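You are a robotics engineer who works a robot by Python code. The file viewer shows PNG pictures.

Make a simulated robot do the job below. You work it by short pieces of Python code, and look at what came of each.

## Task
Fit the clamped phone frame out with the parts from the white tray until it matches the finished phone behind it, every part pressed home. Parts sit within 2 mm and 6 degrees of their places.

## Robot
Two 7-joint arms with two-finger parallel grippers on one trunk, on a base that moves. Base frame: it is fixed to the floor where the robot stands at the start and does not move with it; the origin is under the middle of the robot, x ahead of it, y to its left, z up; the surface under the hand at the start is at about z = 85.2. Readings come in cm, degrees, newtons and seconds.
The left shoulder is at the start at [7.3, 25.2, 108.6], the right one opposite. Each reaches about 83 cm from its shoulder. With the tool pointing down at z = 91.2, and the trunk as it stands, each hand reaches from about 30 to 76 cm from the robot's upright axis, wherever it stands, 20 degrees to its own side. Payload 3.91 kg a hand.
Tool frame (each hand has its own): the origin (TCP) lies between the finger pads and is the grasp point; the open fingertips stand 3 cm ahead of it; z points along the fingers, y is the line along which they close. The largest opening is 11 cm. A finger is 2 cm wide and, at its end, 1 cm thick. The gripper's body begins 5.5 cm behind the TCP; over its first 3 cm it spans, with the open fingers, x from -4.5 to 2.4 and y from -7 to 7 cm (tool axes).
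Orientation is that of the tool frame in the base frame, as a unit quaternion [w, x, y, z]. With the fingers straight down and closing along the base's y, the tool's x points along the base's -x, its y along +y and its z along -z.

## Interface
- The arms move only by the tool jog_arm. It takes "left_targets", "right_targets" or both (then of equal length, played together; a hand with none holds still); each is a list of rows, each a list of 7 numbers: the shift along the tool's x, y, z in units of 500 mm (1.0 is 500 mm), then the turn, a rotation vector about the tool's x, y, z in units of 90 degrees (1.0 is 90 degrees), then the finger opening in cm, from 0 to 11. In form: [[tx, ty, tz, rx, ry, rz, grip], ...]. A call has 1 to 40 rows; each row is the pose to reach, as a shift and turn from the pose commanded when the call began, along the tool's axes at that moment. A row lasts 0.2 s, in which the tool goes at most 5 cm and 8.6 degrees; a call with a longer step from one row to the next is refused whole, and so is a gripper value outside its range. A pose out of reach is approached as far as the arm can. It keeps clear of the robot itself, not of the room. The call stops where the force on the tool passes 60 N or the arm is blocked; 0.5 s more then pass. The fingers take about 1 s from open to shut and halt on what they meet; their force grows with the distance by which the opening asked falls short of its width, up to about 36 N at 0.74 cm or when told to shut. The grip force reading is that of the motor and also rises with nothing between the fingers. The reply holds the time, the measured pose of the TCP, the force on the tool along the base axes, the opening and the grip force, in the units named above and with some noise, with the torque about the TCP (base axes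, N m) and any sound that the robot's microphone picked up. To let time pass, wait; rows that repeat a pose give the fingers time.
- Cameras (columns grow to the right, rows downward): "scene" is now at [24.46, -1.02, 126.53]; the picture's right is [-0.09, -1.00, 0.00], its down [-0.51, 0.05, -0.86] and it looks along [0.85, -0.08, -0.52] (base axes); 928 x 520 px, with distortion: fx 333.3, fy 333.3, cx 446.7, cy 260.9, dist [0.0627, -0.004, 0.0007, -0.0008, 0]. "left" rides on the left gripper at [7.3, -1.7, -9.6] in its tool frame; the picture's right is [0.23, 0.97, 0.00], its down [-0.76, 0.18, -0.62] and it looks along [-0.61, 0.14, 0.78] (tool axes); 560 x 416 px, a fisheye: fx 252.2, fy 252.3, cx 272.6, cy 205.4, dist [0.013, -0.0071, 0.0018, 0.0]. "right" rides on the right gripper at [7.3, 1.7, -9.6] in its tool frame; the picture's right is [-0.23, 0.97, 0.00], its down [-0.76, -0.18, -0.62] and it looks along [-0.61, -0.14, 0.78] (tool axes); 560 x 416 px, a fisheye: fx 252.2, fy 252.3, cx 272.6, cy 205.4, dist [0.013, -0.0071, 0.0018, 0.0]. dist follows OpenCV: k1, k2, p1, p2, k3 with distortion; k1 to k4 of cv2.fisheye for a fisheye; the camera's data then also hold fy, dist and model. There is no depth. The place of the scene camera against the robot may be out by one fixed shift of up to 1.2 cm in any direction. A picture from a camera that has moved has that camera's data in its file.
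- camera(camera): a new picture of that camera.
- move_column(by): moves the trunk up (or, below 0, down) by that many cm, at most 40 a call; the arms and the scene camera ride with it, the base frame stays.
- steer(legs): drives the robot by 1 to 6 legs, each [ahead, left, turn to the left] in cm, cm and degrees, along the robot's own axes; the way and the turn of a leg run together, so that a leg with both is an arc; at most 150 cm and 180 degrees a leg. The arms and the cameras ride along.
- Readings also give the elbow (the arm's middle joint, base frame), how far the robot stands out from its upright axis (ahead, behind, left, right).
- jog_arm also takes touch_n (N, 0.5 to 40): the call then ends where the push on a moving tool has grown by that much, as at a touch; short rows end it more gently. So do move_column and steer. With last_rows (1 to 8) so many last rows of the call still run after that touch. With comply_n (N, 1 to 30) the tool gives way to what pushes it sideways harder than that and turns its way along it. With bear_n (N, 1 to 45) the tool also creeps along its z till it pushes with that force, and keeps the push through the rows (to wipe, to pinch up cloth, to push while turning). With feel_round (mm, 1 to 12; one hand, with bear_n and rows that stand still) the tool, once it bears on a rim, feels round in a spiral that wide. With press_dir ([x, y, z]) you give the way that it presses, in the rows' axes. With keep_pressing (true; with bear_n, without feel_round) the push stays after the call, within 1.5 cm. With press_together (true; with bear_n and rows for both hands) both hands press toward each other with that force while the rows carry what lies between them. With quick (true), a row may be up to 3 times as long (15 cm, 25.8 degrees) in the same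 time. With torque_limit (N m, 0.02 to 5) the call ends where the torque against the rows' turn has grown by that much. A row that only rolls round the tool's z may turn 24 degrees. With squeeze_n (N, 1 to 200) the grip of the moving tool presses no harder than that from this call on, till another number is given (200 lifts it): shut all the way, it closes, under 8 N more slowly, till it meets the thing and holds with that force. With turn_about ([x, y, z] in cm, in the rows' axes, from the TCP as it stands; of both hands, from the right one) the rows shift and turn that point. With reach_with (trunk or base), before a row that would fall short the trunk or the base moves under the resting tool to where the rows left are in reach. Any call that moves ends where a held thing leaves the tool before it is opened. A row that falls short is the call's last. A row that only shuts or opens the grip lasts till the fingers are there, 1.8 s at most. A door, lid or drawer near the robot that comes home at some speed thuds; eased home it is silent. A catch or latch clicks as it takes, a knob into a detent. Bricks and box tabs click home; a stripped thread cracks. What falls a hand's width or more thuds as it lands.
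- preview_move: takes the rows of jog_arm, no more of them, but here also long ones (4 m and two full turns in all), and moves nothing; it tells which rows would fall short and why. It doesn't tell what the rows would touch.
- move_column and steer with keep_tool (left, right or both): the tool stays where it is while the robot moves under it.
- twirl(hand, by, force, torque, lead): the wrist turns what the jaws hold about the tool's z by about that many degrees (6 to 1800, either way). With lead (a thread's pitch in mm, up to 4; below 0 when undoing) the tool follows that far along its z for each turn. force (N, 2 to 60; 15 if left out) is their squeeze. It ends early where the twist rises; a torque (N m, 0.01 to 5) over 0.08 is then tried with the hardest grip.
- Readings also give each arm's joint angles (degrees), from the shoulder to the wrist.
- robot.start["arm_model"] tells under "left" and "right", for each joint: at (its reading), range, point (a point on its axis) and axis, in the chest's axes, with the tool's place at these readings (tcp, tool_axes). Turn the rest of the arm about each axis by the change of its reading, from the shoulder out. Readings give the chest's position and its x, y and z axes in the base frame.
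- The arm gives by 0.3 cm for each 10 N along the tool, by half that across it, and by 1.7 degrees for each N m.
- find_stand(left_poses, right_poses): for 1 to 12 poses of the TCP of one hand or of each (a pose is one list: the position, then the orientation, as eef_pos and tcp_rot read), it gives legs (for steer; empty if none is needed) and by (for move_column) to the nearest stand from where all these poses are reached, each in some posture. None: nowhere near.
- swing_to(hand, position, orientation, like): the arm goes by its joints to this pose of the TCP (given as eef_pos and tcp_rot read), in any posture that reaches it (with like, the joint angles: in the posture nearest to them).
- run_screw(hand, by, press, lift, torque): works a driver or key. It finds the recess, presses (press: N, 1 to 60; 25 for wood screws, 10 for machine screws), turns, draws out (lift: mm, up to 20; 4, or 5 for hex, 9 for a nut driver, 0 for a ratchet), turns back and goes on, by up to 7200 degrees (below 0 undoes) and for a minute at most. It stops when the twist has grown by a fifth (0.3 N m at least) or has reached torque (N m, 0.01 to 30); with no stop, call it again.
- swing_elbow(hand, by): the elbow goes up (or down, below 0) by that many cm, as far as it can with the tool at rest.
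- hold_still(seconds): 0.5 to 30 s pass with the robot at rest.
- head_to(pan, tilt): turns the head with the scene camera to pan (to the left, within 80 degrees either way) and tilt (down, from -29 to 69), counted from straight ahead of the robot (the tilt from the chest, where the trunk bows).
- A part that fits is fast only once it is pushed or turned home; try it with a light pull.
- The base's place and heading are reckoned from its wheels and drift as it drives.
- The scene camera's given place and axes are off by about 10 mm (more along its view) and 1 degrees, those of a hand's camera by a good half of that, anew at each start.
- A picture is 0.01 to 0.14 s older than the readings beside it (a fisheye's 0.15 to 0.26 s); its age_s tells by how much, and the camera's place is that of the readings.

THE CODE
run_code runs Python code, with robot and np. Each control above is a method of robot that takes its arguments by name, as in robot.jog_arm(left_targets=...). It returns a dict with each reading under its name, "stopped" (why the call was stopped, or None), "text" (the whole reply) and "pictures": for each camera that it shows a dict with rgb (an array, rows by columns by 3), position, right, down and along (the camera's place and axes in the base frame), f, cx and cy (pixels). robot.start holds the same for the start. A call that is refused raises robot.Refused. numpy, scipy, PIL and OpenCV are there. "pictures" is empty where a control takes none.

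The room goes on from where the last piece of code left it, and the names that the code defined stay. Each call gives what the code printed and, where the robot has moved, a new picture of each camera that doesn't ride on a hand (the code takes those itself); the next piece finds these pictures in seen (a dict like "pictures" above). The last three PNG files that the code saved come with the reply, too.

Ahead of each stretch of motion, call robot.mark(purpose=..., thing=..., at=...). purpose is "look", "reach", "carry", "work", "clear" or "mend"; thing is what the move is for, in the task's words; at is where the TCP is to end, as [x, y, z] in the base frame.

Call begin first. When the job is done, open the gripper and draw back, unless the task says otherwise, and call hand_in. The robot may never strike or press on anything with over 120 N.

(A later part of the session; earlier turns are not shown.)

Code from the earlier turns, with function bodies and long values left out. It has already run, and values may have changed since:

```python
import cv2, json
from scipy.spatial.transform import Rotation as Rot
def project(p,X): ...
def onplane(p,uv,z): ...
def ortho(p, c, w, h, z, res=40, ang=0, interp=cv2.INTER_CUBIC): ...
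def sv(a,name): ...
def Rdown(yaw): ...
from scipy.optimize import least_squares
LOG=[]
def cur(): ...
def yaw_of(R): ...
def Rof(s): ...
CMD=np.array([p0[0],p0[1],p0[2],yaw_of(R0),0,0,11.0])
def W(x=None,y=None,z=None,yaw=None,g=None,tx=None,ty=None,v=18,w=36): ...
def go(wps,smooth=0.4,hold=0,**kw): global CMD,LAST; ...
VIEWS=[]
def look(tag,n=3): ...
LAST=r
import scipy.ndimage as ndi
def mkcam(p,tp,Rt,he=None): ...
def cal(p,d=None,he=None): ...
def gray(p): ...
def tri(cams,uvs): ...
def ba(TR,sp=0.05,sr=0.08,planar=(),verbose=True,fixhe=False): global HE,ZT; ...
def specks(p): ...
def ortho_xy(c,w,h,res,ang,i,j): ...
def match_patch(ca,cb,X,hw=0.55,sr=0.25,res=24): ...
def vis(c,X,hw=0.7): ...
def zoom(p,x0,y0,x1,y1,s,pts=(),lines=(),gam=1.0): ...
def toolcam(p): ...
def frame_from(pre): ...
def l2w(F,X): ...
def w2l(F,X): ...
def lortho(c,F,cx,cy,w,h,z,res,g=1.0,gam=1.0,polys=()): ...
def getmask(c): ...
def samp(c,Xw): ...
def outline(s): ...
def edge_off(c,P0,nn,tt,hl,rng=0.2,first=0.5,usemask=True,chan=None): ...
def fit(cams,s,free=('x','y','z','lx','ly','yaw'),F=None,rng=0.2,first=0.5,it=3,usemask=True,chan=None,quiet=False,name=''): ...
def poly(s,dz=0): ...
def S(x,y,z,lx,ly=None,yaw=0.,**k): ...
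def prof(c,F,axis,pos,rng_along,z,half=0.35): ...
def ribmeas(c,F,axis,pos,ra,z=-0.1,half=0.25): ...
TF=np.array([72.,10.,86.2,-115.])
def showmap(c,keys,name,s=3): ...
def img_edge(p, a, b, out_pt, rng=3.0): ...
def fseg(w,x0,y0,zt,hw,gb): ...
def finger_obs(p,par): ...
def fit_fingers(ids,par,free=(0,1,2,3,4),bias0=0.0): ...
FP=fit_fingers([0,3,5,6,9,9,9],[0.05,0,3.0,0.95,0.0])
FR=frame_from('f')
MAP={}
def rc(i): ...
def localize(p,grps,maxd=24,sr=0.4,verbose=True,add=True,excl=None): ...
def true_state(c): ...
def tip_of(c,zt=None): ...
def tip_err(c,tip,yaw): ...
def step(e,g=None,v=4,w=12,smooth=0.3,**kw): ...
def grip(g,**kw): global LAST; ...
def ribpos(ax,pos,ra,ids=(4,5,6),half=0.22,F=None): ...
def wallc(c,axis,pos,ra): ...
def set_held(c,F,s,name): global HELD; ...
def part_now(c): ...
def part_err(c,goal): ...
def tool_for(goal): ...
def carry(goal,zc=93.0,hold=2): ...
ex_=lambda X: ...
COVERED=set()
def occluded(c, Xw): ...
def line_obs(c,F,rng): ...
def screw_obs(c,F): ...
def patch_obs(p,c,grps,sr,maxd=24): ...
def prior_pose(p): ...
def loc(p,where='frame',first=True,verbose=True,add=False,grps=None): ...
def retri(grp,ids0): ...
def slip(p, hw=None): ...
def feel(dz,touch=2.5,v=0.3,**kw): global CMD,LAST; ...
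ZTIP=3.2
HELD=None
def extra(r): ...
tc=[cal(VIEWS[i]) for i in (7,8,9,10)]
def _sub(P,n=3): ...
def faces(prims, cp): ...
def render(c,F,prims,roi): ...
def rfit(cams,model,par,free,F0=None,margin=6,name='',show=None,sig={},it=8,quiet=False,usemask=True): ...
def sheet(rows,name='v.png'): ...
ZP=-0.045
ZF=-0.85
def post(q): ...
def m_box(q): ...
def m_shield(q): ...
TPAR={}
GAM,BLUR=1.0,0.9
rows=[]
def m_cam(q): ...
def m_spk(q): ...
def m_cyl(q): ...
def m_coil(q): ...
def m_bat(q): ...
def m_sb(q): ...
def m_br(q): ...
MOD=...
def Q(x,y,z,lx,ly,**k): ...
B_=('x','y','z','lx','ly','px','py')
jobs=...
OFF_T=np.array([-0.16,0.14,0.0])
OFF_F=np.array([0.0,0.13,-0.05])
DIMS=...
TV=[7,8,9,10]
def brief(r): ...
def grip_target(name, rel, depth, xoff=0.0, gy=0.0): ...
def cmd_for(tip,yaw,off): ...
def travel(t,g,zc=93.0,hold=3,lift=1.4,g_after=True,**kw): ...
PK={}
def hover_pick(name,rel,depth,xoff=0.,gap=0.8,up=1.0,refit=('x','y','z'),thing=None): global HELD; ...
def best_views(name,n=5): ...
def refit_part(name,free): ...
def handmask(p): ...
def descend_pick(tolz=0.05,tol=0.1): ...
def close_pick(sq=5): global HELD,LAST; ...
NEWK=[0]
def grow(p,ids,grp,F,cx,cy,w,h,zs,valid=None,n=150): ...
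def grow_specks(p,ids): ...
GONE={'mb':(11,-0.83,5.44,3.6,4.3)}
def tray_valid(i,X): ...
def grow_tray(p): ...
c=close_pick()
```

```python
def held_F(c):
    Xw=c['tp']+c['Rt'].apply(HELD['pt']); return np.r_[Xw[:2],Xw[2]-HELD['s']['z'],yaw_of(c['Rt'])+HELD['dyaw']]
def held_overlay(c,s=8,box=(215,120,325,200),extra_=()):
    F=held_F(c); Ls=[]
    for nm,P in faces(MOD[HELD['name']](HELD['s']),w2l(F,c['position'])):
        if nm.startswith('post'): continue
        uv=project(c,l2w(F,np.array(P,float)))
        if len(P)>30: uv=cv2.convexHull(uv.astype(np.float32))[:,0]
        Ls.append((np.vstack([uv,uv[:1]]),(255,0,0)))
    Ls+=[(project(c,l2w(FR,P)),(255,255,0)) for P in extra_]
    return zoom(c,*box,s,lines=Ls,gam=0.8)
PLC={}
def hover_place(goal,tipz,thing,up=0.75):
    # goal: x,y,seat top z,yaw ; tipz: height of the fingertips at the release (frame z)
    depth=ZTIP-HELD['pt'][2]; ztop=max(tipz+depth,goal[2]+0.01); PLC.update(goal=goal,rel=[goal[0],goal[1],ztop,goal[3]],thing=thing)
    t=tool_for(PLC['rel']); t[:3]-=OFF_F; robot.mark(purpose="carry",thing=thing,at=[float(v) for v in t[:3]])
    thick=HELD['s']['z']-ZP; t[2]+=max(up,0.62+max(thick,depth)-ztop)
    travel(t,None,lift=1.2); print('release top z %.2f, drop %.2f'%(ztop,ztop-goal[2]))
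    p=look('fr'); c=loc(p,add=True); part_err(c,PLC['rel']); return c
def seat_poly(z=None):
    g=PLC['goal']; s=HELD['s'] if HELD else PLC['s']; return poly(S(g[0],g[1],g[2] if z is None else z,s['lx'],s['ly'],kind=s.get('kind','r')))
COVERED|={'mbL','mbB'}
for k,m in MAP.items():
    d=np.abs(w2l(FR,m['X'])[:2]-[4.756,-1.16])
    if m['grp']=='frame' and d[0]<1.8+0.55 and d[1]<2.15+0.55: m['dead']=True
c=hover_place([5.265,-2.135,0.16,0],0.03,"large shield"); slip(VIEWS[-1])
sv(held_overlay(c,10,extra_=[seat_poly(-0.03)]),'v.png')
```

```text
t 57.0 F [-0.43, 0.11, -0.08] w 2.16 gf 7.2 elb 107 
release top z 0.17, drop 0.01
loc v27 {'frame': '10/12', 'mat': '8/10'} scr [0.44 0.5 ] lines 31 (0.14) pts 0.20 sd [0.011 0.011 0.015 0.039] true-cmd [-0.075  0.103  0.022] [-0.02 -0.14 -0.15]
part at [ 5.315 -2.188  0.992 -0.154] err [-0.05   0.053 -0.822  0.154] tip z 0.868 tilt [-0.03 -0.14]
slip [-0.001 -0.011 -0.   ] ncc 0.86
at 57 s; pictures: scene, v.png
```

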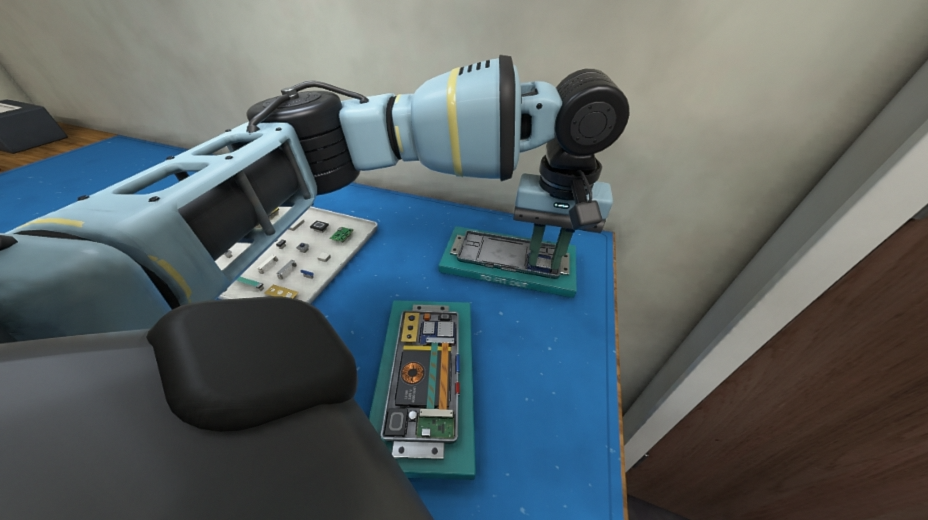

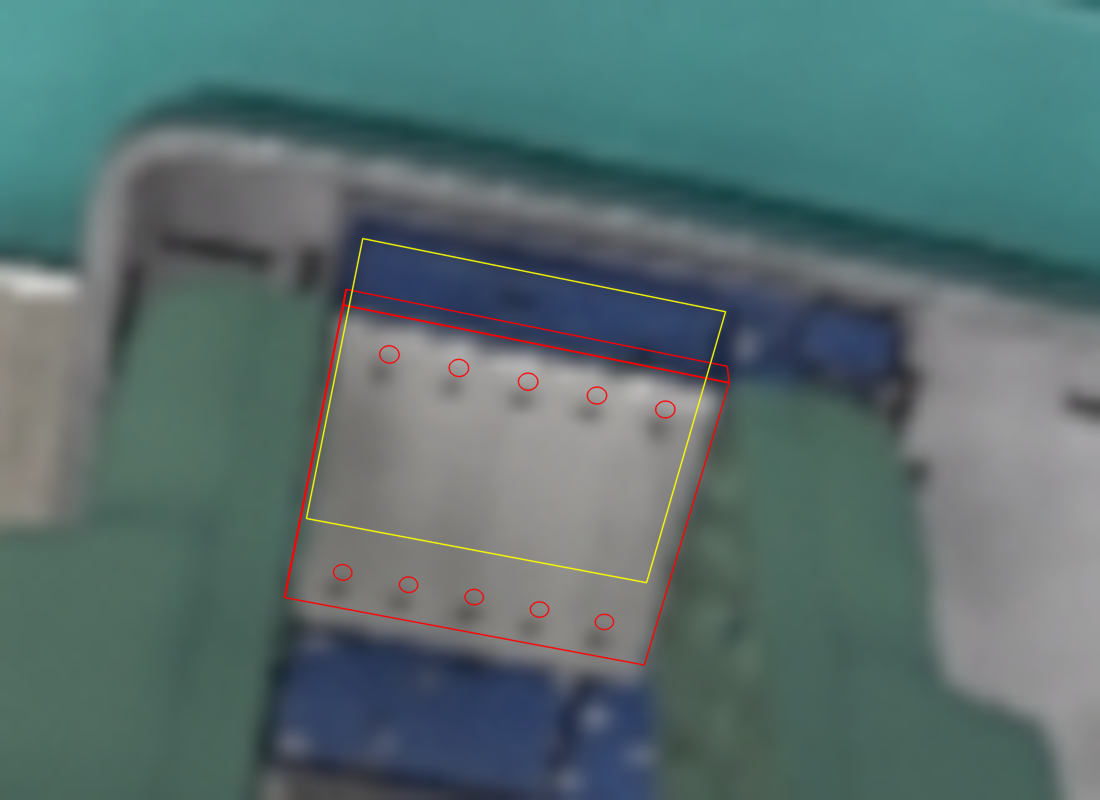

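```python
def tray_overlay(c,name,s=6,box=(225,125,315,195)):
    q=TPAR[name]; F=np.r_[l2w(TF,[q['x'],q['y'],0]),TF[3]+q['yaw']]; Ls=[]
    for nm,P in faces(MOD[name](q),w2l(F,c['position'])):
        if nm.startswith('post'): continue
        uv=project(c,l2w(F,np.array(P,float)))
        if len(P)>30: uv=cv2.convexHull(uv.astype(np.float32))[:,0]
        Ls.append((np.vstack([uv,uv[:1]]),(255,0,0)))
    return zoom(c,*box,s,lines=Ls,gam=0.8)
for i in (23,24,25,26):
    c_=loc(VIEWS[i],'tray',first=False); print(true_state(c_))
sv(np.vstack([np.hstack([tray_overlay(cal(VIEWS[i]),'shL',8) for i in j]) for j in ((23,24),(25,26))]),'v.png')
```

```text
loc v23 {'tray': '20/22', 'mat': '8/9'} scr [] lines 0 (0.00) pts 0.20 sd [0.009 0.009 0.006 0.024] true-cmd [-0.155  0.246  0.112] [ 0.05  0.21 -0.  ]
[ 67.207   1.185  90.666 -25.554   0.048   0.211]
loc v24 {'tray': '17/18', 'mat': '11/12'} scr [] lines 0 (0.00) pts 0.12 sd [0.006 0.006 0.004 0.019] true-cmd [-0.092  0.198  0.021] [0.07 0.16 0.03]
[ 67.285   1.033  89.313 -25.525   0.003   0.176]
loc v25 {'tray': '16/17', 'mat': '12/12'} scr [] lines 0 (0.00) pts 0.10 sd [0.006 0.006 0.005 0.018] true-cmd [-0.125  0.129 -0.018] [0.1  0.18 0.05]
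[ 67.186   1.01   89.365 -25.531  -0.009   0.206]
loc v26 {'tray': '14/14', 'mat': '12/13'} scr [] lines 0 (0.00) pts 0.13 sd [0.006 0.007 0.005 0.02 ] true-cmd [-0.125  0.135  0.047] [0.08 0.2  0.07]
[ 67.186   1.016  89.43  -25.518   0.011   0.216]
at 57 s; pictures: v.png
```

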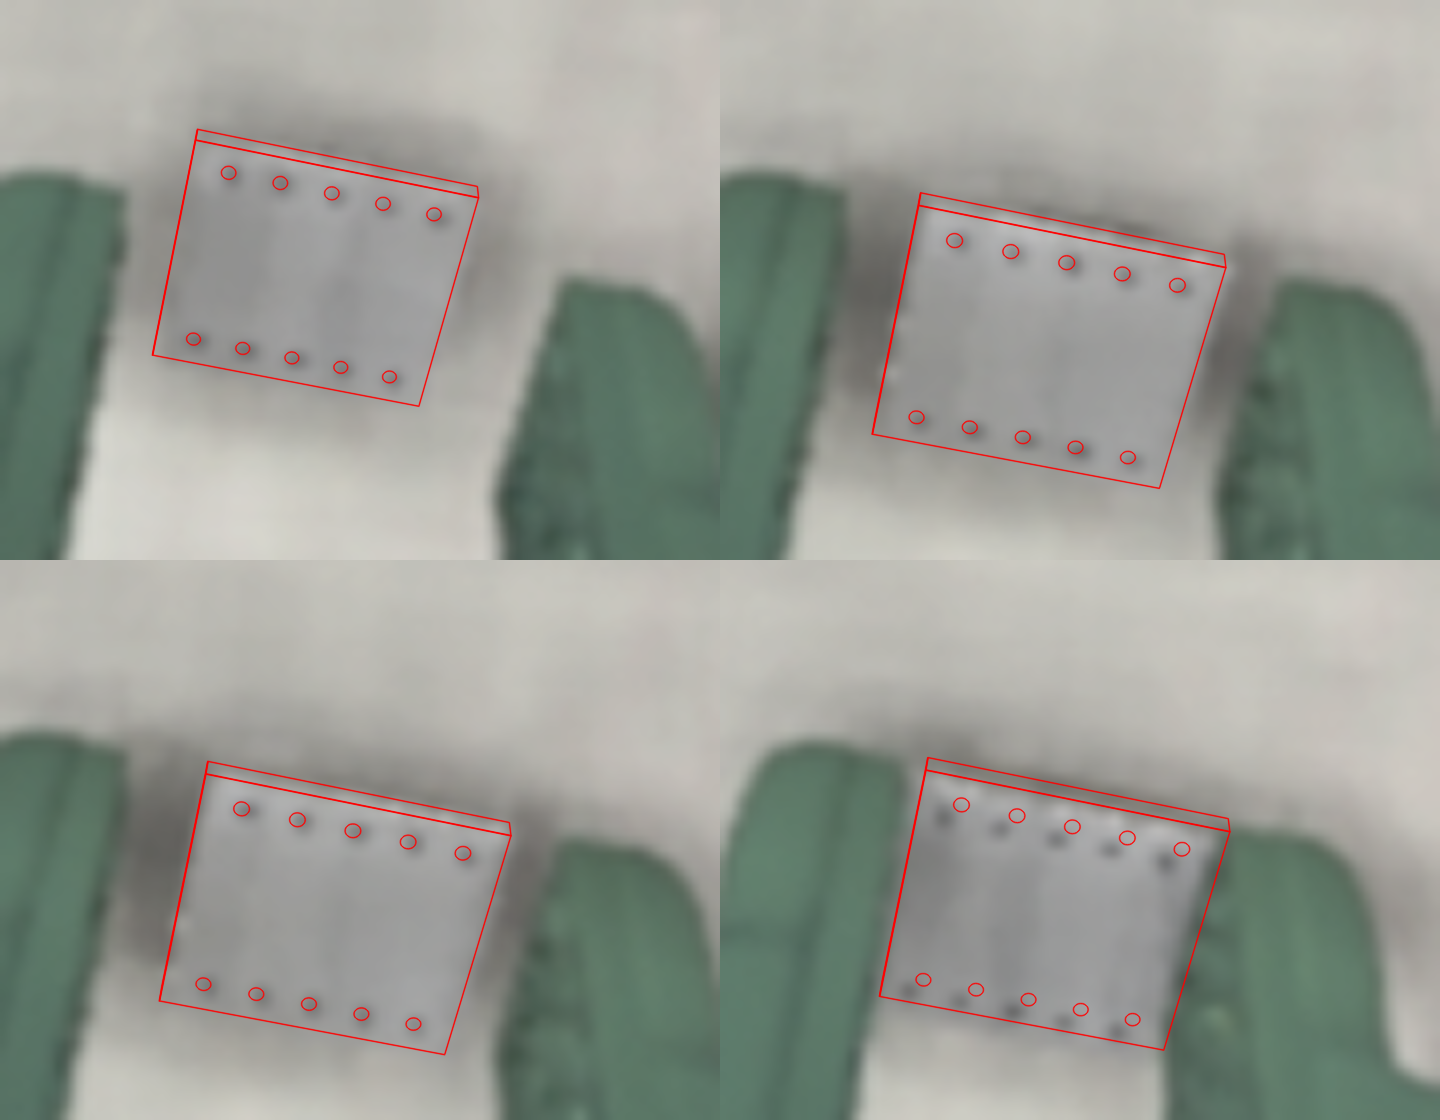

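```python
def dots_fit(p,uv0):
    g=gray(p); out=[]
    for u in uv0:
        x,y=int(round(u[0])),int(round(u[1])); w=g[y-2:y+3,x-2:x+3] if 0 else g[y-3:y+4,x-3:x+4]; jj,ii=np.meshgrid(np.arange(-3,4),np.arange(-3,4))
        wt=np.exp(-((jj+x-u[0])**2+(ii+y-u[1])**2)/(2*2.0**2))
        f=lambda a:((a[0]+a[1]*jj+a[2]*ii-a[3]*np.exp(-((jj-a[4])**2+(ii-a[5])**2)/(2*1.0**2))-w)*wt).ravel()
        a=least_squares(f,[w.mean(),0,0,30,u[0]-x,u[1]-y]).x; out.append((x+a[4],y+a[5]))
    return np.array(out)
D=np.array([((k-2)*0.4,s*0.748,0) for k in range(5) for s in (-1,1)])
def dots_pose(p,D,pt,dyaw,shift=(0,0)):
    tcam=toolcam(p)
    def X(a): return a[:3]+(Rdown(0).inv()*Rot.from_euler('z',a[3],degrees=True)).apply(D)
    a=np.r_[pt,dyaw]; uv=dots_fit(p,project(tcam,X(a))+shift)
    sol=least_squares(lambda a:(project(tcam,X(a))-uv).ravel(),a); sd=np.sqrt(np.diag(np.linalg.inv(sol.jac.T@sol.jac)))*np.std(sol.fun)
    print(p['id'],'pose',sol.x,'sd',sd,'rms %.2f'%np.std(sol.fun)); return sol.x
q=TPAR['shL']
for i in (23,24,25):
    c_=cal(VIEWS[i]); pt=c_['Rt'].inv().apply(l2w(TF,[q['x'],q['y'],q['z']])-c_['tp']); print('  expected',pt); dots_pose(VIEWS[i],D,pt,-90)
for i in (26,27): dots_pose(VIEWS[i],D,HELD['pt'],-90,(-0.6,1.8))
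```

```text
expected [-0.017 -0.061  4.31 ]
23 pose [ -0.007  -0.028   4.252 -90.104] sd [0.018 0.004 0.033 0.133] rms 0.11
  expected [0.125 0.039 2.957]
24 pose [  0.171   0.073   2.838 -90.077] sd [0.016 0.003 0.027 0.119] rms 0.10
  expected [0.044 0.102 3.009]
25 pose [  0.037   0.142   2.998 -90.218] sd [0.02  0.004 0.034 0.149] rms 0.13
26 pose [ -0.027  -0.001   2.965 -90.111] sd [0.015 0.003 0.025 0.11 ] rms 0.09
27 pose [ -0.086   0.009   3.084 -90.208] sd [0.016 0.003 0.027 0.119] rms 0.10
at 57 s; pictures: none, as the robot has not moved
```

```python
def fseg(w,x0,y0,zt,hw,gb):
    L=[]
    for s in (-1,1):
        y=y0+s*(w/2+gb)
        for xa,xb in ((0.75,0.1),(-0.1,-0.75)): L.append(('end',s,(x0+xa,y,zt),(x0+xb,y,zt),(x0,y-s*0.5,zt+0.3)))
        L.append(('near',s,(x0+hw,y+s*0.13,zt),(x0+hw,y+s*0.4,zt),(x0+hw+0.5,y+s*0.3,zt)))
        for za,zb in ((2.6,1.6),(1.4,0.4),(0.2,-0.8)): L.append(('far',s,(x0-hw,y,za),(x0-hw,y,zb),(x0-hw,y-s*0.5,za)))
        for za,zb in ((2.9,1.9),(1.7,0.7)): L.append(('nearv',s,(x0+hw,y,za),(x0+hw,y,zb),(x0+hw,y-s*0.5,za)))
    return L
def finger_obs(p,par):
    c=toolcam(p); O=[]
    for k,(nm,s,a,b,o) in enumerate(fseg(p['width'],*par)):
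        side=s*(c['position'][1]-s*p['width']/2)
        if nm in('end','far') and side>-0.3: continue
        if nm=='nearv' and side<0.1: continue
        a,b,o=project(c,np.array([a,b,o])); e,n,g=img_edge(p,a,b,o,2.0)
        if g>1.0: O.append((p,k,e,n,nm,s))
    return O
FP2=fit_fingers([9,10,23,24,25,21,22],FP,free=(0,1,3,4))
def fit_inhand(c,rng=0.25,rows=None):
    name=HELD['name']; s=HELD['s']; xs=HELD['pt'][0]+np.arange(-rng,rng+1e-6,0.025); R_=[]; x0=HELD['pt'][0]
    def qq(x):
        pt=HELD['pt'].copy(); pt[0]=x; X=w2l(TF,c['tp']+c['Rt'].apply(pt))
        return dict(TPAR[name],x=X[0],y=X[1],yaw=(yaw_of(c['Rt'])+HELD['dyaw']-TF[3]+180)%360-180)
    R_=np.array([rms_at(c,MOD[name],qq(x),qq(x0)) for x in xs]); i=int(np.clip(R_.argmin(),1,len(xs)-2))
    x=xs[i]+0.025*np.clip(0.5*(R_[i-1]-R_[i+1])/(R_[i-1]-2*R_[i]+R_[i+1]+1e-9),-1,1)
    print('in-hand x %.3f (was %.3f)'%(x,x0),'rms',R_[::2].round(1)); return x
def rms_at(c,model,q,qroi,margin=8,F0=None):
    F0=TF if F0 is None else F0
    getF=lambda q: np.r_[l2w(F0,[q['x'],q['y'],0]),F0[3]+q['yaw']]
    P=np.concatenate([np.array(P,float) for nm,P in faces(model(qroi),np.zeros(3)) if not nm.startswith('post')]); uv=project(c,l2w(getF(qroi),P))
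    x0,y0=np.maximum(np.floor(uv.min(0)).astype(int)-margin,0); x1,y1=np.ceil(uv.max(0)).astype(int)+margin
    m=getmask(c)[y0:y1,x0:x1]>0; I=c['rgb'][y0:y1,x0:x1].astype(float)
    L=render(c,getF(q),model(q),(x0,y0,x1,y1)); sil=np.clip(sum(L.values()),0,1); h,w=sil.shape
    yy,xx=np.mgrid[0:h,0:w]; xx=(xx-w/2)/w; yy=(yy-h/2)/h; bl=lambda a,s=BLUR: cv2.GaussianBlur(a,(0,0),s,borderType=cv2.BORDER_REPLICATE)
    bg=1-sil; B=[bl(bg)*t for t in (1,xx,yy)]
    for s_ in (3.,7.): sh=bl(sil,s_); B+=[bl((bg*sh).astype(np.float32))*t for t in (1,xx,yy)]
    big=max(L,key=lambda k:L[k].sum()); B+=[bl(L[big])*xx,bl(L[big])*yy]; nb=len(B); B+=[bl(L[k]) for k in L]
    A=np.stack([b[m] for b in B],1); Y=I[m]; mu=np.zeros((A.shape[1],3)); mu[nb:]=Y.mean(0)*0.7
    lam=np.r_[1e-4,[1e-3]*2,[3e-2]*6,[1e-2]*2,[0.02]*(A.shape[1]-nb)]
    co=mu+np.linalg.solve(A.T@A+np.diag(lam),A.T@(Y-A@mu)); return float(np.sqrt(np.mean((A@co-Y)**2)))
HELD['pt'][2]=3.05
x=fit_inhand(cal(VIEWS[26]))
```

```text
x0,y0,zt,hw,gb [0.076 0.019 3.197 0.943 0.085] bias 0.0 sd [0.008 0.003 0.008 0.005 0.074]
{(4.8, 'end', -1): -0.24, (4.8, 'near', -1): -0.37, (4.8, 'far', -1): -0.02, (4.8, 'end', 1): -0.41, (4.8, 'near', 1): -0.11, (4.8, 'far', 1): -0.19, (4.4, 'end', -1): -0.6, (4.4, 'near', -1): -0.1, (4.4, 'far', -1): 0.54, (4.4, 'end', 1): 0.17, (4.4, 'near', 1): 0.11, (4.4, 'far', 1): 0.23, (2.9, 'near', -1): -0.06, (2.9, 'end', 1): -0.11, (2.9, 'near', 1): 0.13, (2.9, 'far', 1): -0.08, (1.1, 'near', -1): 0.67, (1.1, 'nearv', -1): -0.12, (1.1, 'end', 1): 0.45, (1.1, 'near', 1): -0.01, (1.1, 'far', 1): 0.13}
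in-hand x -0.114 (was 0.038) rms [ 9.   7.9  7.3  8.   8.7  8.3  8.1  8.9  9.8 10.1 10. ]
at 57 s; pictures: none, as the robot has not moved
```

```python
FP[:]=[0.06,0.018,3.2,0.95,0.09]
def strip_prof(p,pt,xs,ylo,yhi):
    tcam=toolcam(p); ys=np.linspace(ylo,yhi,15)
    X=np.stack([pt[0]+xs[:,None]+0*ys,pt[1]+ys[None,:]+0*xs[:,None],np.full((len(xs),15),pt[2])],-1)
    return samp(tcam,X)[0].mean(1)
def shift_x(pa,pta,pb,ptb,along,across,near=-0.08,far=0.3,rng=0.28):
    # how far the part in picture pb lies from ptb along the tool's x, given that in pa it lies at pta
    xs=np.arange(-along/2-far,along/2+near,0.01); yhi=across/2-0.1; ylo=max(-across/2+0.2,-0.9); 
    if ylo>yhi-0.05: ylo,yhi=-0.02,0.06
    d=lambda v: ndi.gaussian_filter1d(v,2,axis=0,order=1,mode='nearest')
    A=d(strip_prof(pa,pta,xs,ylo,yhi)); ds=np.arange(-rng,rng+1e-6,0.01); sc=[]
    for s in ds:
        B=d(strip_prof(pb,ptb+[s,0,0],xs,ylo,yhi)); sc.append((A*B).sum()/np.sqrt((A*A).sum()*(B*B).sum()))
    i=int(np.argmax(sc)); return ds[i],sc[i]
def pt_in(c,name):
    q=TPAR[name]; return c['Rt'].inv().apply(l2w(TF,[q['x'],q['y'],q['z']])-c['tp'])
pta=pt_in(cal(VIEWS[25]),'shL'); ptb=np.array([0.038,FP[1],3.05])
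print(shift_x(VIEWS[25],pta,VIEWS[26],ptb,2.0,2.2),shift_x(VIEWS[25],pta,VIEWS[24],pt_in(cal(VIEWS[24]),'shL'),2.0,2.2))
HELD['pt']=np.array([-0.068,0.012,3.05])
c=cal(VIEWS[27]); PLC['rel'][2]=0.19
def lower_place(tol=0.03,tolz=0.05,first=True,maxn=4):
    c=cal(VIEWS[-1]); g=np.array(PLC['rel'],float)
    for n in range(maxn):
        now=part_now(c); e0=g-now
        if np.abs(e0[:2]).max()<tol and -tolz<e0[2]<tolz*1.2 and abs(e0[3])*max(HELD['s']['lx'],HELD['s']['ly'])/2/57.3<tol: break
        gg=g.copy()
        if now[2]-g[2]>0.45: gg[2]+=PLC.get('stage',0.14)
        with contextlib.redirect_stdout(io.StringIO()): e=part_err(c,gg)
        r=step(e,v=2,hold=3)
        p=look('fr'); c=loc(p,verbose=False); print('   off',(part_now(c)-g).round(3),'tip z %.3f'%w2l(FR,tip_of(c))[2])
        if r['left_mean force'][2]>1.2: print('   in touch'); break
    return c
import contextlib,io
c=lower_place()
sv(held_overlay(c,10,extra_=[seat_poly(-0.03)]),'v.png')
```

```text
(np.float64(-0.09999999999999987), np.float32(0.95)) (np.float64(2.220446049250313e-16), np.float32(0.9607082))
t 58.5 F [-0.02, -0.16, 0.35] w 2.16 gf 6.7 elb 106 
   off [-0.046  0.109  0.124  0.35 ] tip z 0.163
t 59.6 F [-0.01, -0.14, 1.02] w 2.16 gf 6.5 elb 106 
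   off [-0.011  0.023 -0.041 -0.181] tip z -0.002
at 60 s; pictures: scene, v.png
```

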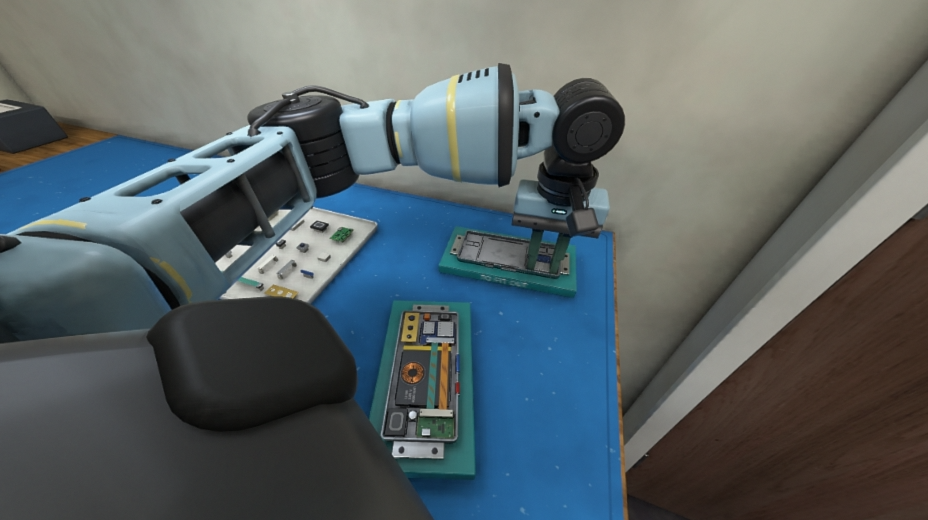

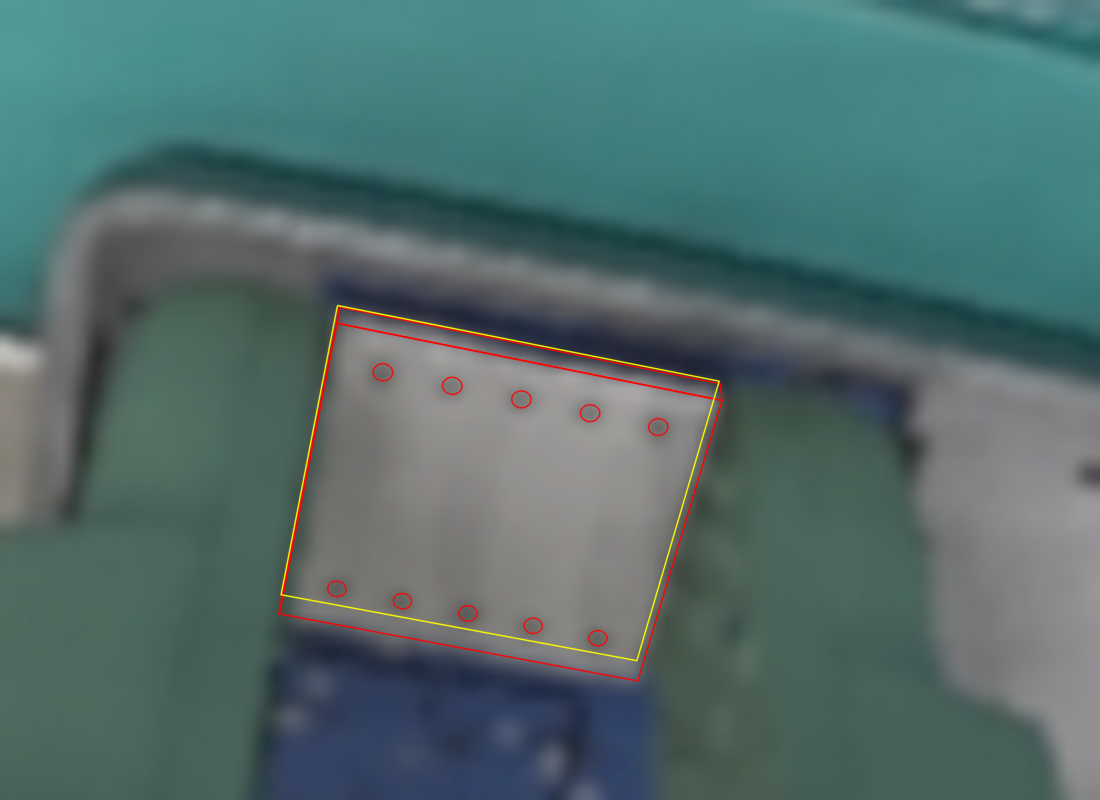

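```python
def release(press_at,press_g=0.3,clear=0.3,by=0.36,yaw=None,top=None):
    # open, rise over the part's top, narrow the fingers and move to the pressing place (frame x,y of the finger middle)
    global HELD,LAST
    c=cal(VIEWS[-1]); PLC['s']=HELD['s']; PLC['name']=HELD['name']; w=LAST['left_width']; ztop=max(part_now(c)[2],top or -9); tip=w2l(FR,tip_of(c))
    r=robot.jog_arm(left_targets=[[0,0,0,0,0,0,float(w+by)]]*2,squeeze_n=200); LAST=r; LOG.append(r); CMD[6]=w+by; brief(r); HELD=None
    d=Rot.from_euler('z',FR[3],degrees=True).apply(np.r_[np.array(press_at)-tip[:2],0]); dz=ztop+clear-tip[2]
    t=CMD[:3]+d; robot.mark(purpose="work",thing=PLC['thing'],at=[float(t[0]),float(t[1]),float(CMD[2]+PLC['goal'][2]-tip[2])])
    go([W(z=CMD[2]+dz,v=2.5),W(t[0],t[1],yaw=yaw,g=press_g,v=4)],smooth=0.2,hold=2)
    p=look('fr'); c=loc(p); print('tip',w2l(FR,tip_of(c))); return c
def press(top=None,at=None,over=0.34):
    c=cal(VIEWS[-1]); tip=w2l(FR,tip_of(c)); top=PLC['goal'][2] if top is None else top
    d=np.zeros(3) if at is None else Rot.from_euler('z',FR[3],degrees=True).apply(np.r_[np.array(at)-tip[:2],0])
    z0=CMD[2]; r=go([W(CMD[0]+d[0],CMD[1]+d[1],z0-max(0,tip[2]-top-0.15),v=2),W(z=z0-(tip[2]-top)-over,v=0.7)],smooth=0.2,hold=2)
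    p=look('fr'); c=loc(p,verbose=False); print('pressed: tip',w2l(FR,tip_of(c)),'M',r['left_moment'],'HEARD',r.get('heard')); return r
def placed_view(c,w=6,res=130,z=None,extra_=()):
    g=PLC['goal']; return lortho(c,FR,g[0],g[1],w,w*0.8,g[2] if z is None else z,res,polys=[seat_poly(z)]+list(extra_),gam=0.8)
c=release([5.26,-2.135]); a=placed_view(c)
r=press()
sv(a,'v.png')
```

```text
t 60.2 F [0.28, -0.21, 2.26] w 2.58 gf 0.2 elb 106 
t 61.6 F [0.02, 0.29, -0.08] w 2.1 gf 35.9 elb 107 
loc v30 {'frame': '10/11', 'mat': '9/10'} scr [0.42 0.53] lines 33 (0.15) pts 0.10 sd [0.009 0.008 0.011 0.031] true-cmd [ 0.057  0.207 -0.072] [ 0.   -0.2   0.04]
tip [ 5.171 -2.177  0.412]
t 63.1 F [-0.65, 0.18, 3.33] w 2.1 gf 36.1 elb 106 ['heard: snap']
pressed: tip [ 5.208 -2.199 -0.001] M [0.01, -0.02, -0.01] HEARD snap
at 63 s; pictures: scene, v.png
```

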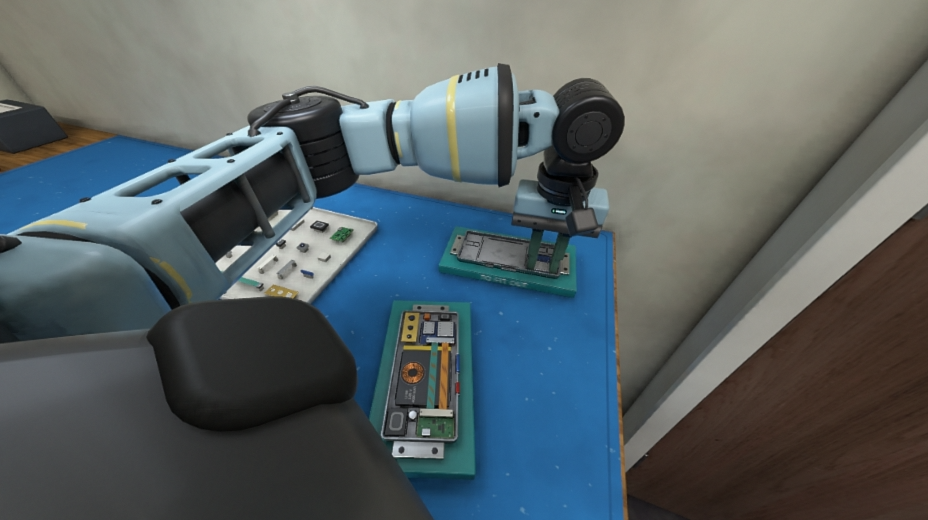

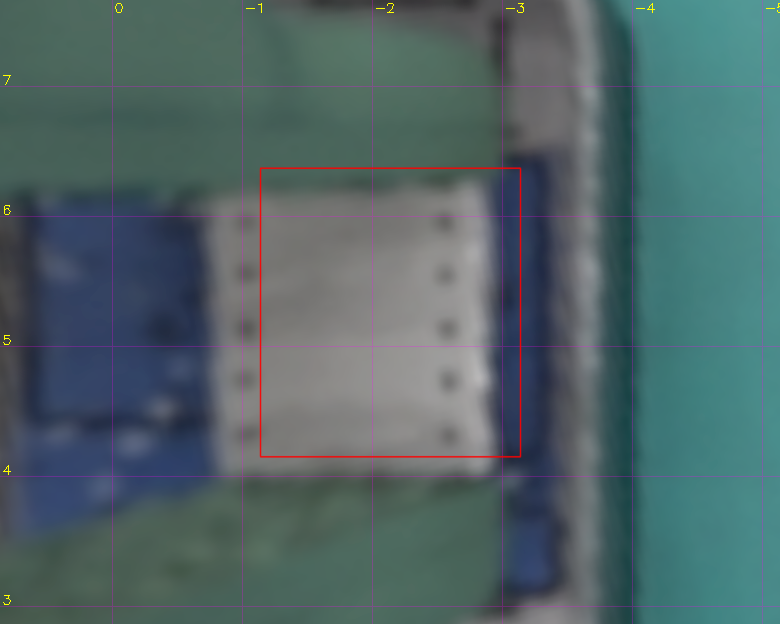

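```python
def open_by(by=0.4):
    global LAST,HELD
    w=LAST['left_width']; r=robot.jog_arm(left_targets=[[0,0,0,0,0,0,float(w+by)]]*2,squeeze_n=200); LAST=r; LOG.append(r); CMD[6]=w+by; brief(r)
    if HELD: PLC['s']=HELD['s']; PLC['name']=HELD['name']
    HELD=None; return r
robot.mark(purpose="clear",thing="large shield",at=[float(CMD[0]),float(CMD[1]),float(CMD[2]+2)])
open_by(0.48)
go([W(z=CMD[2]+1.8,v=5)],smooth=0.3,hold=2)
p=look('fr'); c=loc(p,add=True)
PLC['s']=dict(lx=2.22,ly=2.0)
s=fit([c],S(5.26,-2.135,0.16,2.2,2.0),free=('x','y'),F=FR,name='shL',usemask='edge')
sv(placed_view(c,7),'v.png')
```

```text
t 63.9 F [-0.09, 0.84, 2.82] w 2.55 gf 0.0 elb 106 
t 65.2 F [0.01, -0.13, -0.37] w 2.58 gf 0.0 elb 107 
loc v32 {'frame': '11/11', 'mat': '9/10'} scr [0.33 0.33 0.43] lines 36 (0.12) pts 0.15 sd [0.011 0.011 0.012 0.035] true-cmd [ 0.09   0.207 -0.01 ] [-0.09 -0.19 -0.01]
shL      x 5.274 y -2.158 z 0.160 lx 2.200 ly 2.000 yaw 0.00 rms 0.016 n 14
at 65 s; pictures: scene, v.png
```

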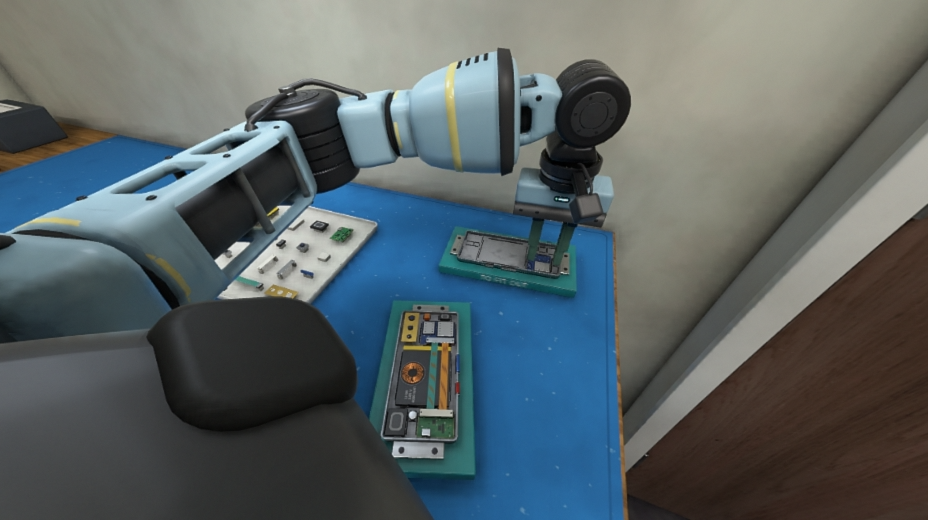

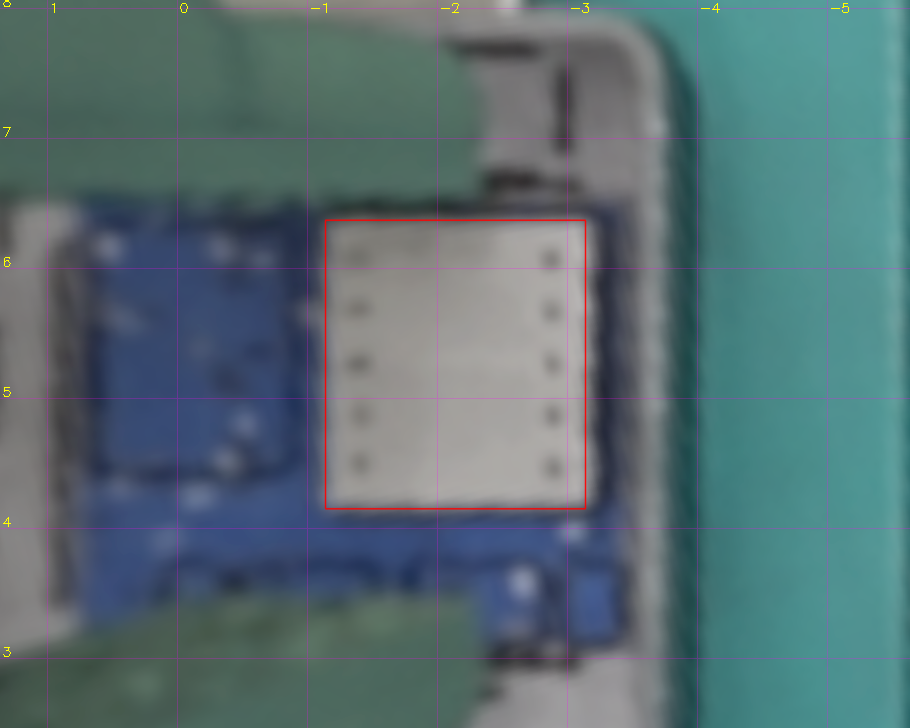

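```python
def descend_pick(tolz=0.06,tolx=0.12,toly=0.06):
    c=cal(VIEWS[-1]); tip,yaw=grip_target(PK['name'],PK['rel'],PK['depth'],PK['xoff'])
    e=tip_err(c,tip,yaw); e[2]+=0.04; step(e,v=3,hold=3)
    for n in range(3):
        p=look('tr'); c=loc(p,'tray',verbose=False); e=tip_err(c,tip,yaw); et=c['Rt'].inv().apply(e[:3]); print('grip err (tool x,y) %.3f %.3f dz %.3f yaw %.2f'%(et[0],et[1],e[2],e[3]))
        if abs(e[2])<tolz and abs(et[0])<tolx and abs(et[1])<toly and abs(e[3])<0.8 or n==2: break
        step(e*[1,1,1,0.6],v=1.5,hold=3)
    return c
def close_pick(sq=5,near=-0.08,g=0.0,along=None):
    global HELD,LAST
    name=PK['name']; pa=VIEWS[-1]; pta=pt_in(cal(pa),name)
    r=robot.jog_arm(left_targets=[[0,0,0,0,0,0,float(g)]]*3,squeeze_n=sq); LAST=r; LOG.append(r); CMD[6]=g; brief(r)
    q=TPAR[name]; lx,ly=DIMS[name]
    for k,m in MAP.items():
        d=np.abs(w2l(TF,m['X'])[:2]-[q['x'],q['y']])
        if m['grp']=='tray' and d[0]<lx/2+0.55 and d[1]<ly/2+0.55: m['dead']=True
    p=look('tr'); c=loc(p,'tray',verbose=False); GONE[name]=(p['id'],q['x'],q['y'],lx,ly)
    ptb=pt_in(c,name); print('pre',pta,'closed',ptb); ptb[2]=min(ptb[2],(ptb[2]+pta[2])/2); ptb[1]=FP[1]
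    al,ac=(ly,lx) if abs(PK['rel'])==90 else (lx,ly)
    dx,sc=shift_x(pa,pta,p,ptb,along or al,ac,near=near); print('shift %.2f ncc %.2f'%(dx,sc))
    if sc>0.8: ptb[0]+=dx
    HELD=dict(name=name,pt=ptb,dyaw=-float(PK['rel']),s=dict(q,lx=lx,ly=ly),view=p['id'],w=r['left_width'],al=al,ac=ac); print('held',ptb,'depth %.3f'%(ZTIP-ptb[2]))
    sheet([np.hstack([tray_overlay(cal(pa),name,7,(228,130,318,195)),held_overlay(c,7,(228,130,318,195))])]+PK['rows']); return c
c=hover_pick('shS',90,0.14,thing="small shield"); grow_tray(VIEWS[-1])
sheet([zoom(VIEWS[-1],175,100,355,220,4,gam=0.8)]+PK['rows'])
```

```text
t 69.7 F [-0.06, -0.24, 0.02] w 2.58 gf 0.1 elb 110 
loc v33 {'tray': '4/10', 'mat': '5/5'} scr [] lines 0 (0.00) pts 0.32 sd [0.023 0.032 0.014 0.049] true-cmd [-0.342  0.081  0.137] [0.3  0.33 0.4 ]
shS[8, 10, 33] x -11.895(5) y -1.457(5) z 0.144(9) rms 5.8 nv 3
grew 10 6
at 70 s; pictures: scene, v.png
```

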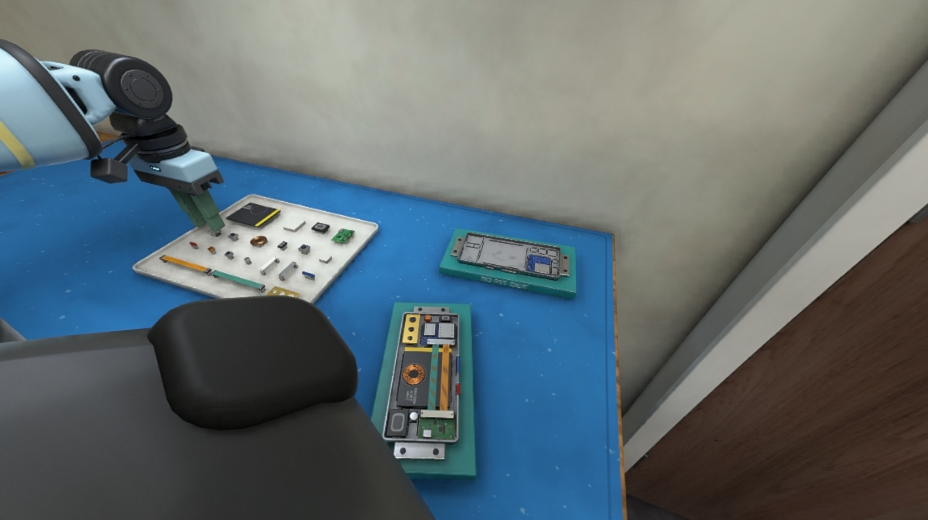

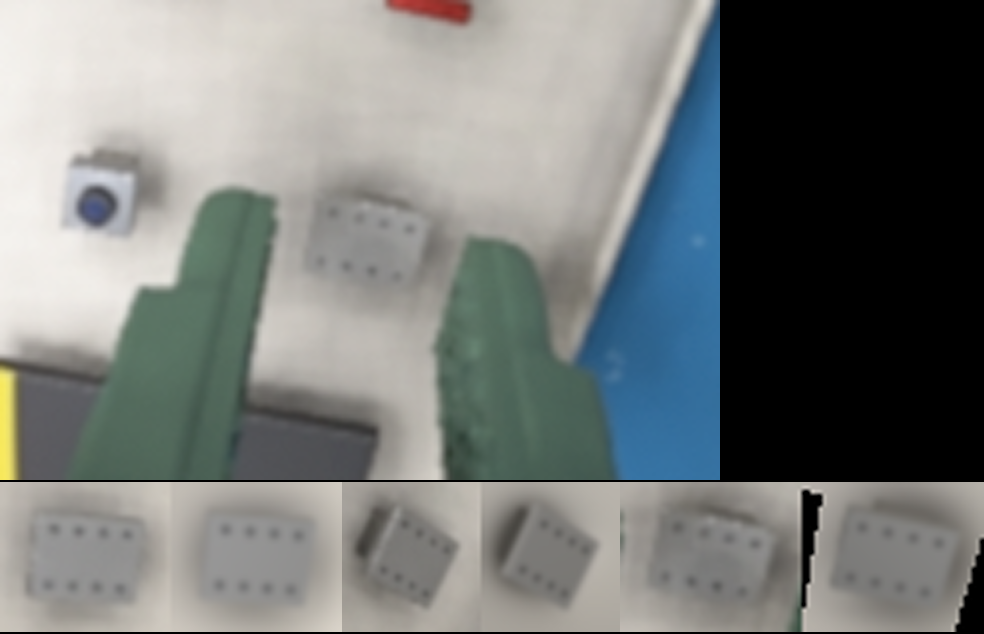

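```python
RIM=fit([cal(VIEWS[i]) for i in (7,8,9,10,23,1,6)],S(-0.55,-1.0,-0.07,29.4,23.2,yaw=-0.55),F=TF,name='rim',rng=0.6,first=0.9,it=4,chan=(1,0,0))
print({k:round(float(np.mean(v)),3) for k,v in RIM['res'].items()})
sv(np.hstack([lortho(cal(VIEWS[i]),TF,-0.5,-1,27,33,RIM['z'],26,g=0,polys=[poly(RIM)]) for i in (23,33)]),'v.png')
```

```text
rim      x -0.915 y -1.004 z -0.011 lx 29.953 ly 24.012 yaw -0.65 rms 0.049 n 84
{(7, '+x'): -0.01, (7, '-x'): -0.003, (7, '+y'): -0.074, (8, '+x'): 0.054, (8, '-x'): -0.019, (8, '+y'): -0.075, (9, '+x'): -0.025, (9, '-x'): -0.002, (9, '+y'): -0.072, (10, '+x'): -0.008, (10, '-x'): -0.019, (10, '+y'): -0.093, (23, '+x'): -0.029, (23, '-x'): 0.019, (23, '-y'): -0.021, (1, '+x'): 0.023, (1, '-x'): 0.113, (1, '+y'): 0.07, (1, '-y'): 0.025, (6, '+x'): 0.046, (6, '+y'): 0.027}
at 70 s; pictures: v.png
```

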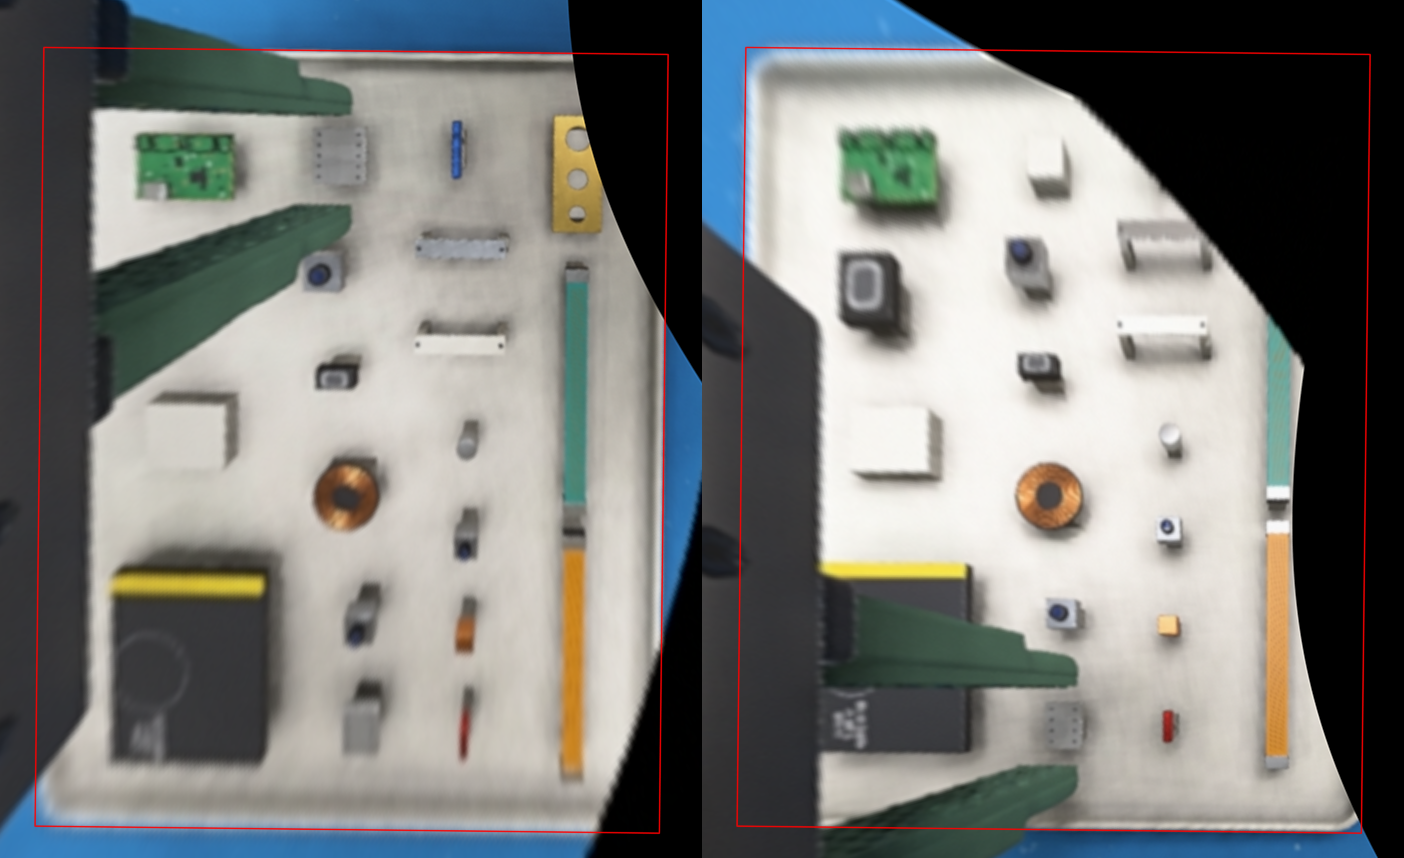

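```python
RIM=fit([cal(VIEWS[i]) for i in (7,8,9,10,23,24)],dict(RIM),F=TF,name='rim',rng=0.25,first=0.9,it=3,chan=(1,0,0))
print({k:round(float(np.mean(v)),3) for k,v in RIM['res'].items()})
RIM['nseg']={'x':10,'y':12}
def rim_obs(c,rng):
    O=[]; RF=Rot.from_euler('z',TF[3],degrees=True); cp=w2l(TF,c['position'])
    for nm,P0,nn,tt,hl in outline(RIM):
        if np.linalg.norm(P0-cp)>24 or (cp-P0)@nn>-1.0 or occluded(c,l2w(TF,P0)): continue
        if abs((P0-[RIM['x'],RIM['y'],0])@tt)>(RIM['lx'] if nm[1]=='y' else RIM['ly'])/2-2: continue
        e=edge_off(c,l2w(TF,P0),RF.apply(nn),RF.apply(tt),0.6,rng+0.08,0.9,chan=(1,0,0))
        if e is not None and e[1]>2: O.append((P0,nn,tt,project(c,l2w(TF,P0+nn*e[0])),0.35,'rim'))
    return O
def loc(p,where='frame',first=True,verbose=True,add=False,grps=None):
    d0=prior_pose(p); F=FR if where=='frame' else TF
    if first: p['d']=d0.copy()
    grps=grps or (('frame','mat') if where=='frame' else ('tray','mat'))
    for it in range(0 if first else 1,3):
        c=cal(p); PO=patch_obs(p,c,grps,0.6 if it==0 else 0.17) if it<2 else PO
        LO=[] if it==0 else (line_obs(c,FR,0.2 if it==1 else 0.12) if where=='frame' else rim_obs(c,0.2 if it==1 else 0.12))
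        SO=screw_obs(c,FR) if where=='frame' and it>0 else []
        pts=[o[:3] for o in PO]+SO
        if len(pts)+len(LO)<4: print('loc: too few matches',len(pts)); return None
        Xs=np.array([o[0] for o in pts]).reshape(-1,3); U=np.array([o[1] for o in pts]).reshape(-1,2); sg=np.array([o[2] for o in pts])
        if LO:
            LA=l2w(F,np.array([o[0]-0.2*o[2] for o in LO])); LB=l2w(F,np.array([o[0]+0.2*o[2] for o in LO])); LU=np.array([o[3] for o in LO]); Ls=np.array([o[4] for o in LO])
        def f(d):
            cc=cal(p,d); r=[((project(cc,Xs)-U)/sg[:,None]).ravel()] if len(pts) else []
            if LO:
                a=project(cc,LA); t=project(cc,LB)-a; t/=np.linalg.norm(t,axis=1)[:,None]; r.append(((LU-a)[:,0]*t[:,1]-(LU-a)[:,1]*t[:,0])/Ls)
            return np.concatenate(r+[(d-d0)/np.array([0.3,0.3,0.3,0.25,0.25,0.8])])
        sol=least_squares(f,p['d'],loss='soft_l1',f_scale=1.0); sol=least_squares(f,sol.x,loss='cauchy',f_scale=1.5); p['d']=sol.x
    c=cal(p); e=np.linalg.norm(project(c,Xs)-U,axis=1); cov=np.linalg.inv(sol.jac.T@sol.jac)
    p['PO']=[(o[3],o[1],e_) for o,e_ in zip(PO,e)]
    if add:
        for k,u,e_ in p['PO']:
            if e_<0.3: MAP[k]['obs'][p['id']]=u
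    sd=np.sqrt(np.diag(cov))[[0,1,2,5]]
    if verbose or sd[:3].max()>0.025 or np.median(e)>0.35:
        gs=' '.join('%s %d/%d'%(g,sum(1 for k,u,e_ in p['PO'] if MAP[k]['grp']==g and e_<0.45),sum(1 for k,u,e_ in p['PO'] if MAP[k]['grp']==g)) for g in grps)
        le=np.abs(sol.fun[2*len(pts):-6]*Ls) if LO else np.zeros(1)
        print('loc v%d'%p['id'],gs,'scr',e[len(PO):].round(1),'lines %d (%.2f)'%(len(LO),np.median(le)),'pts %.2f'%np.median(e),'sd %.3f'%sd[:3].max(),'true-cmd',(c['tp']-p['cmd'][:3]).round(2),(c['Rt']*Rof(p['cmd']).inv()).as_rotvec(degrees=True).round(2))
    return c
def forget_new(vid):
    for k in [k for k,m in MAP.items() if k[0]=='N' and next(iter(m['obs']))==vid]: del MAP[k]
    for m in MAP.values(): m['obs'].pop(vid,None)
forget_new(33); c=loc(VIEWS[33],'tray',add=True); refit_part('shS',('x','y','z')); grow_tray(VIEWS[33])
c=descend_pick()
c=close_pick()
```

```text
rim      x -0.901 y -1.051 z 0.042 lx 29.839 ly 23.838 yaw -0.57 rms 0.024 n 65
{(7, '+x'): 0.018, (7, '-x'): -0.014, (7, '+y'): -0.001, (8, '+x'): 0.03, (8, '-x'): 0.019, (8, '+y'): 0.012, (9, '+x'): -0.026, (9, '-x'): 0.004, (9, '+y'): 0.005, (10, '+x'): -0.014, (10, '-x'): -0.021, (10, '+y'): -0.014, (23, '+x'): -0.002, (23, '-x'): -0.015, (23, '-y'): 0.0, (24, '+x'): -0.004, (24, '-x'): 0.034}
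loc v33 tray 5/10 mat 4/5 scr [] lines 4 (0.04) pts 0.27 sd 0.021 true-cmd [-0.34  0.07  0.14] [0.35 0.36 0.42]
shS[8, 10, 33] x -11.889(5) y -1.459(5) z 0.150(10) rms 5.8 nv 3
grew 7 6
t 71.2 F [0.07, -0.02, -0.14] w 2.58 gf 0.0 elb 110 
grip err (tool x,y) 0.013 -0.054 dz -0.032 yaw 0.06
t 72.8 F [-0.03, 0.09, -0.18] w 1.78 gf 6.2 elb 110 
pre [ 0.074 -0.036  3.092] closed [ 0.072 -0.038  3.098]
shift -0.05 ncc 0.87
held [0.022 0.018 3.095] depth 0.105
at 73 s; pictures: scene, v.png
```

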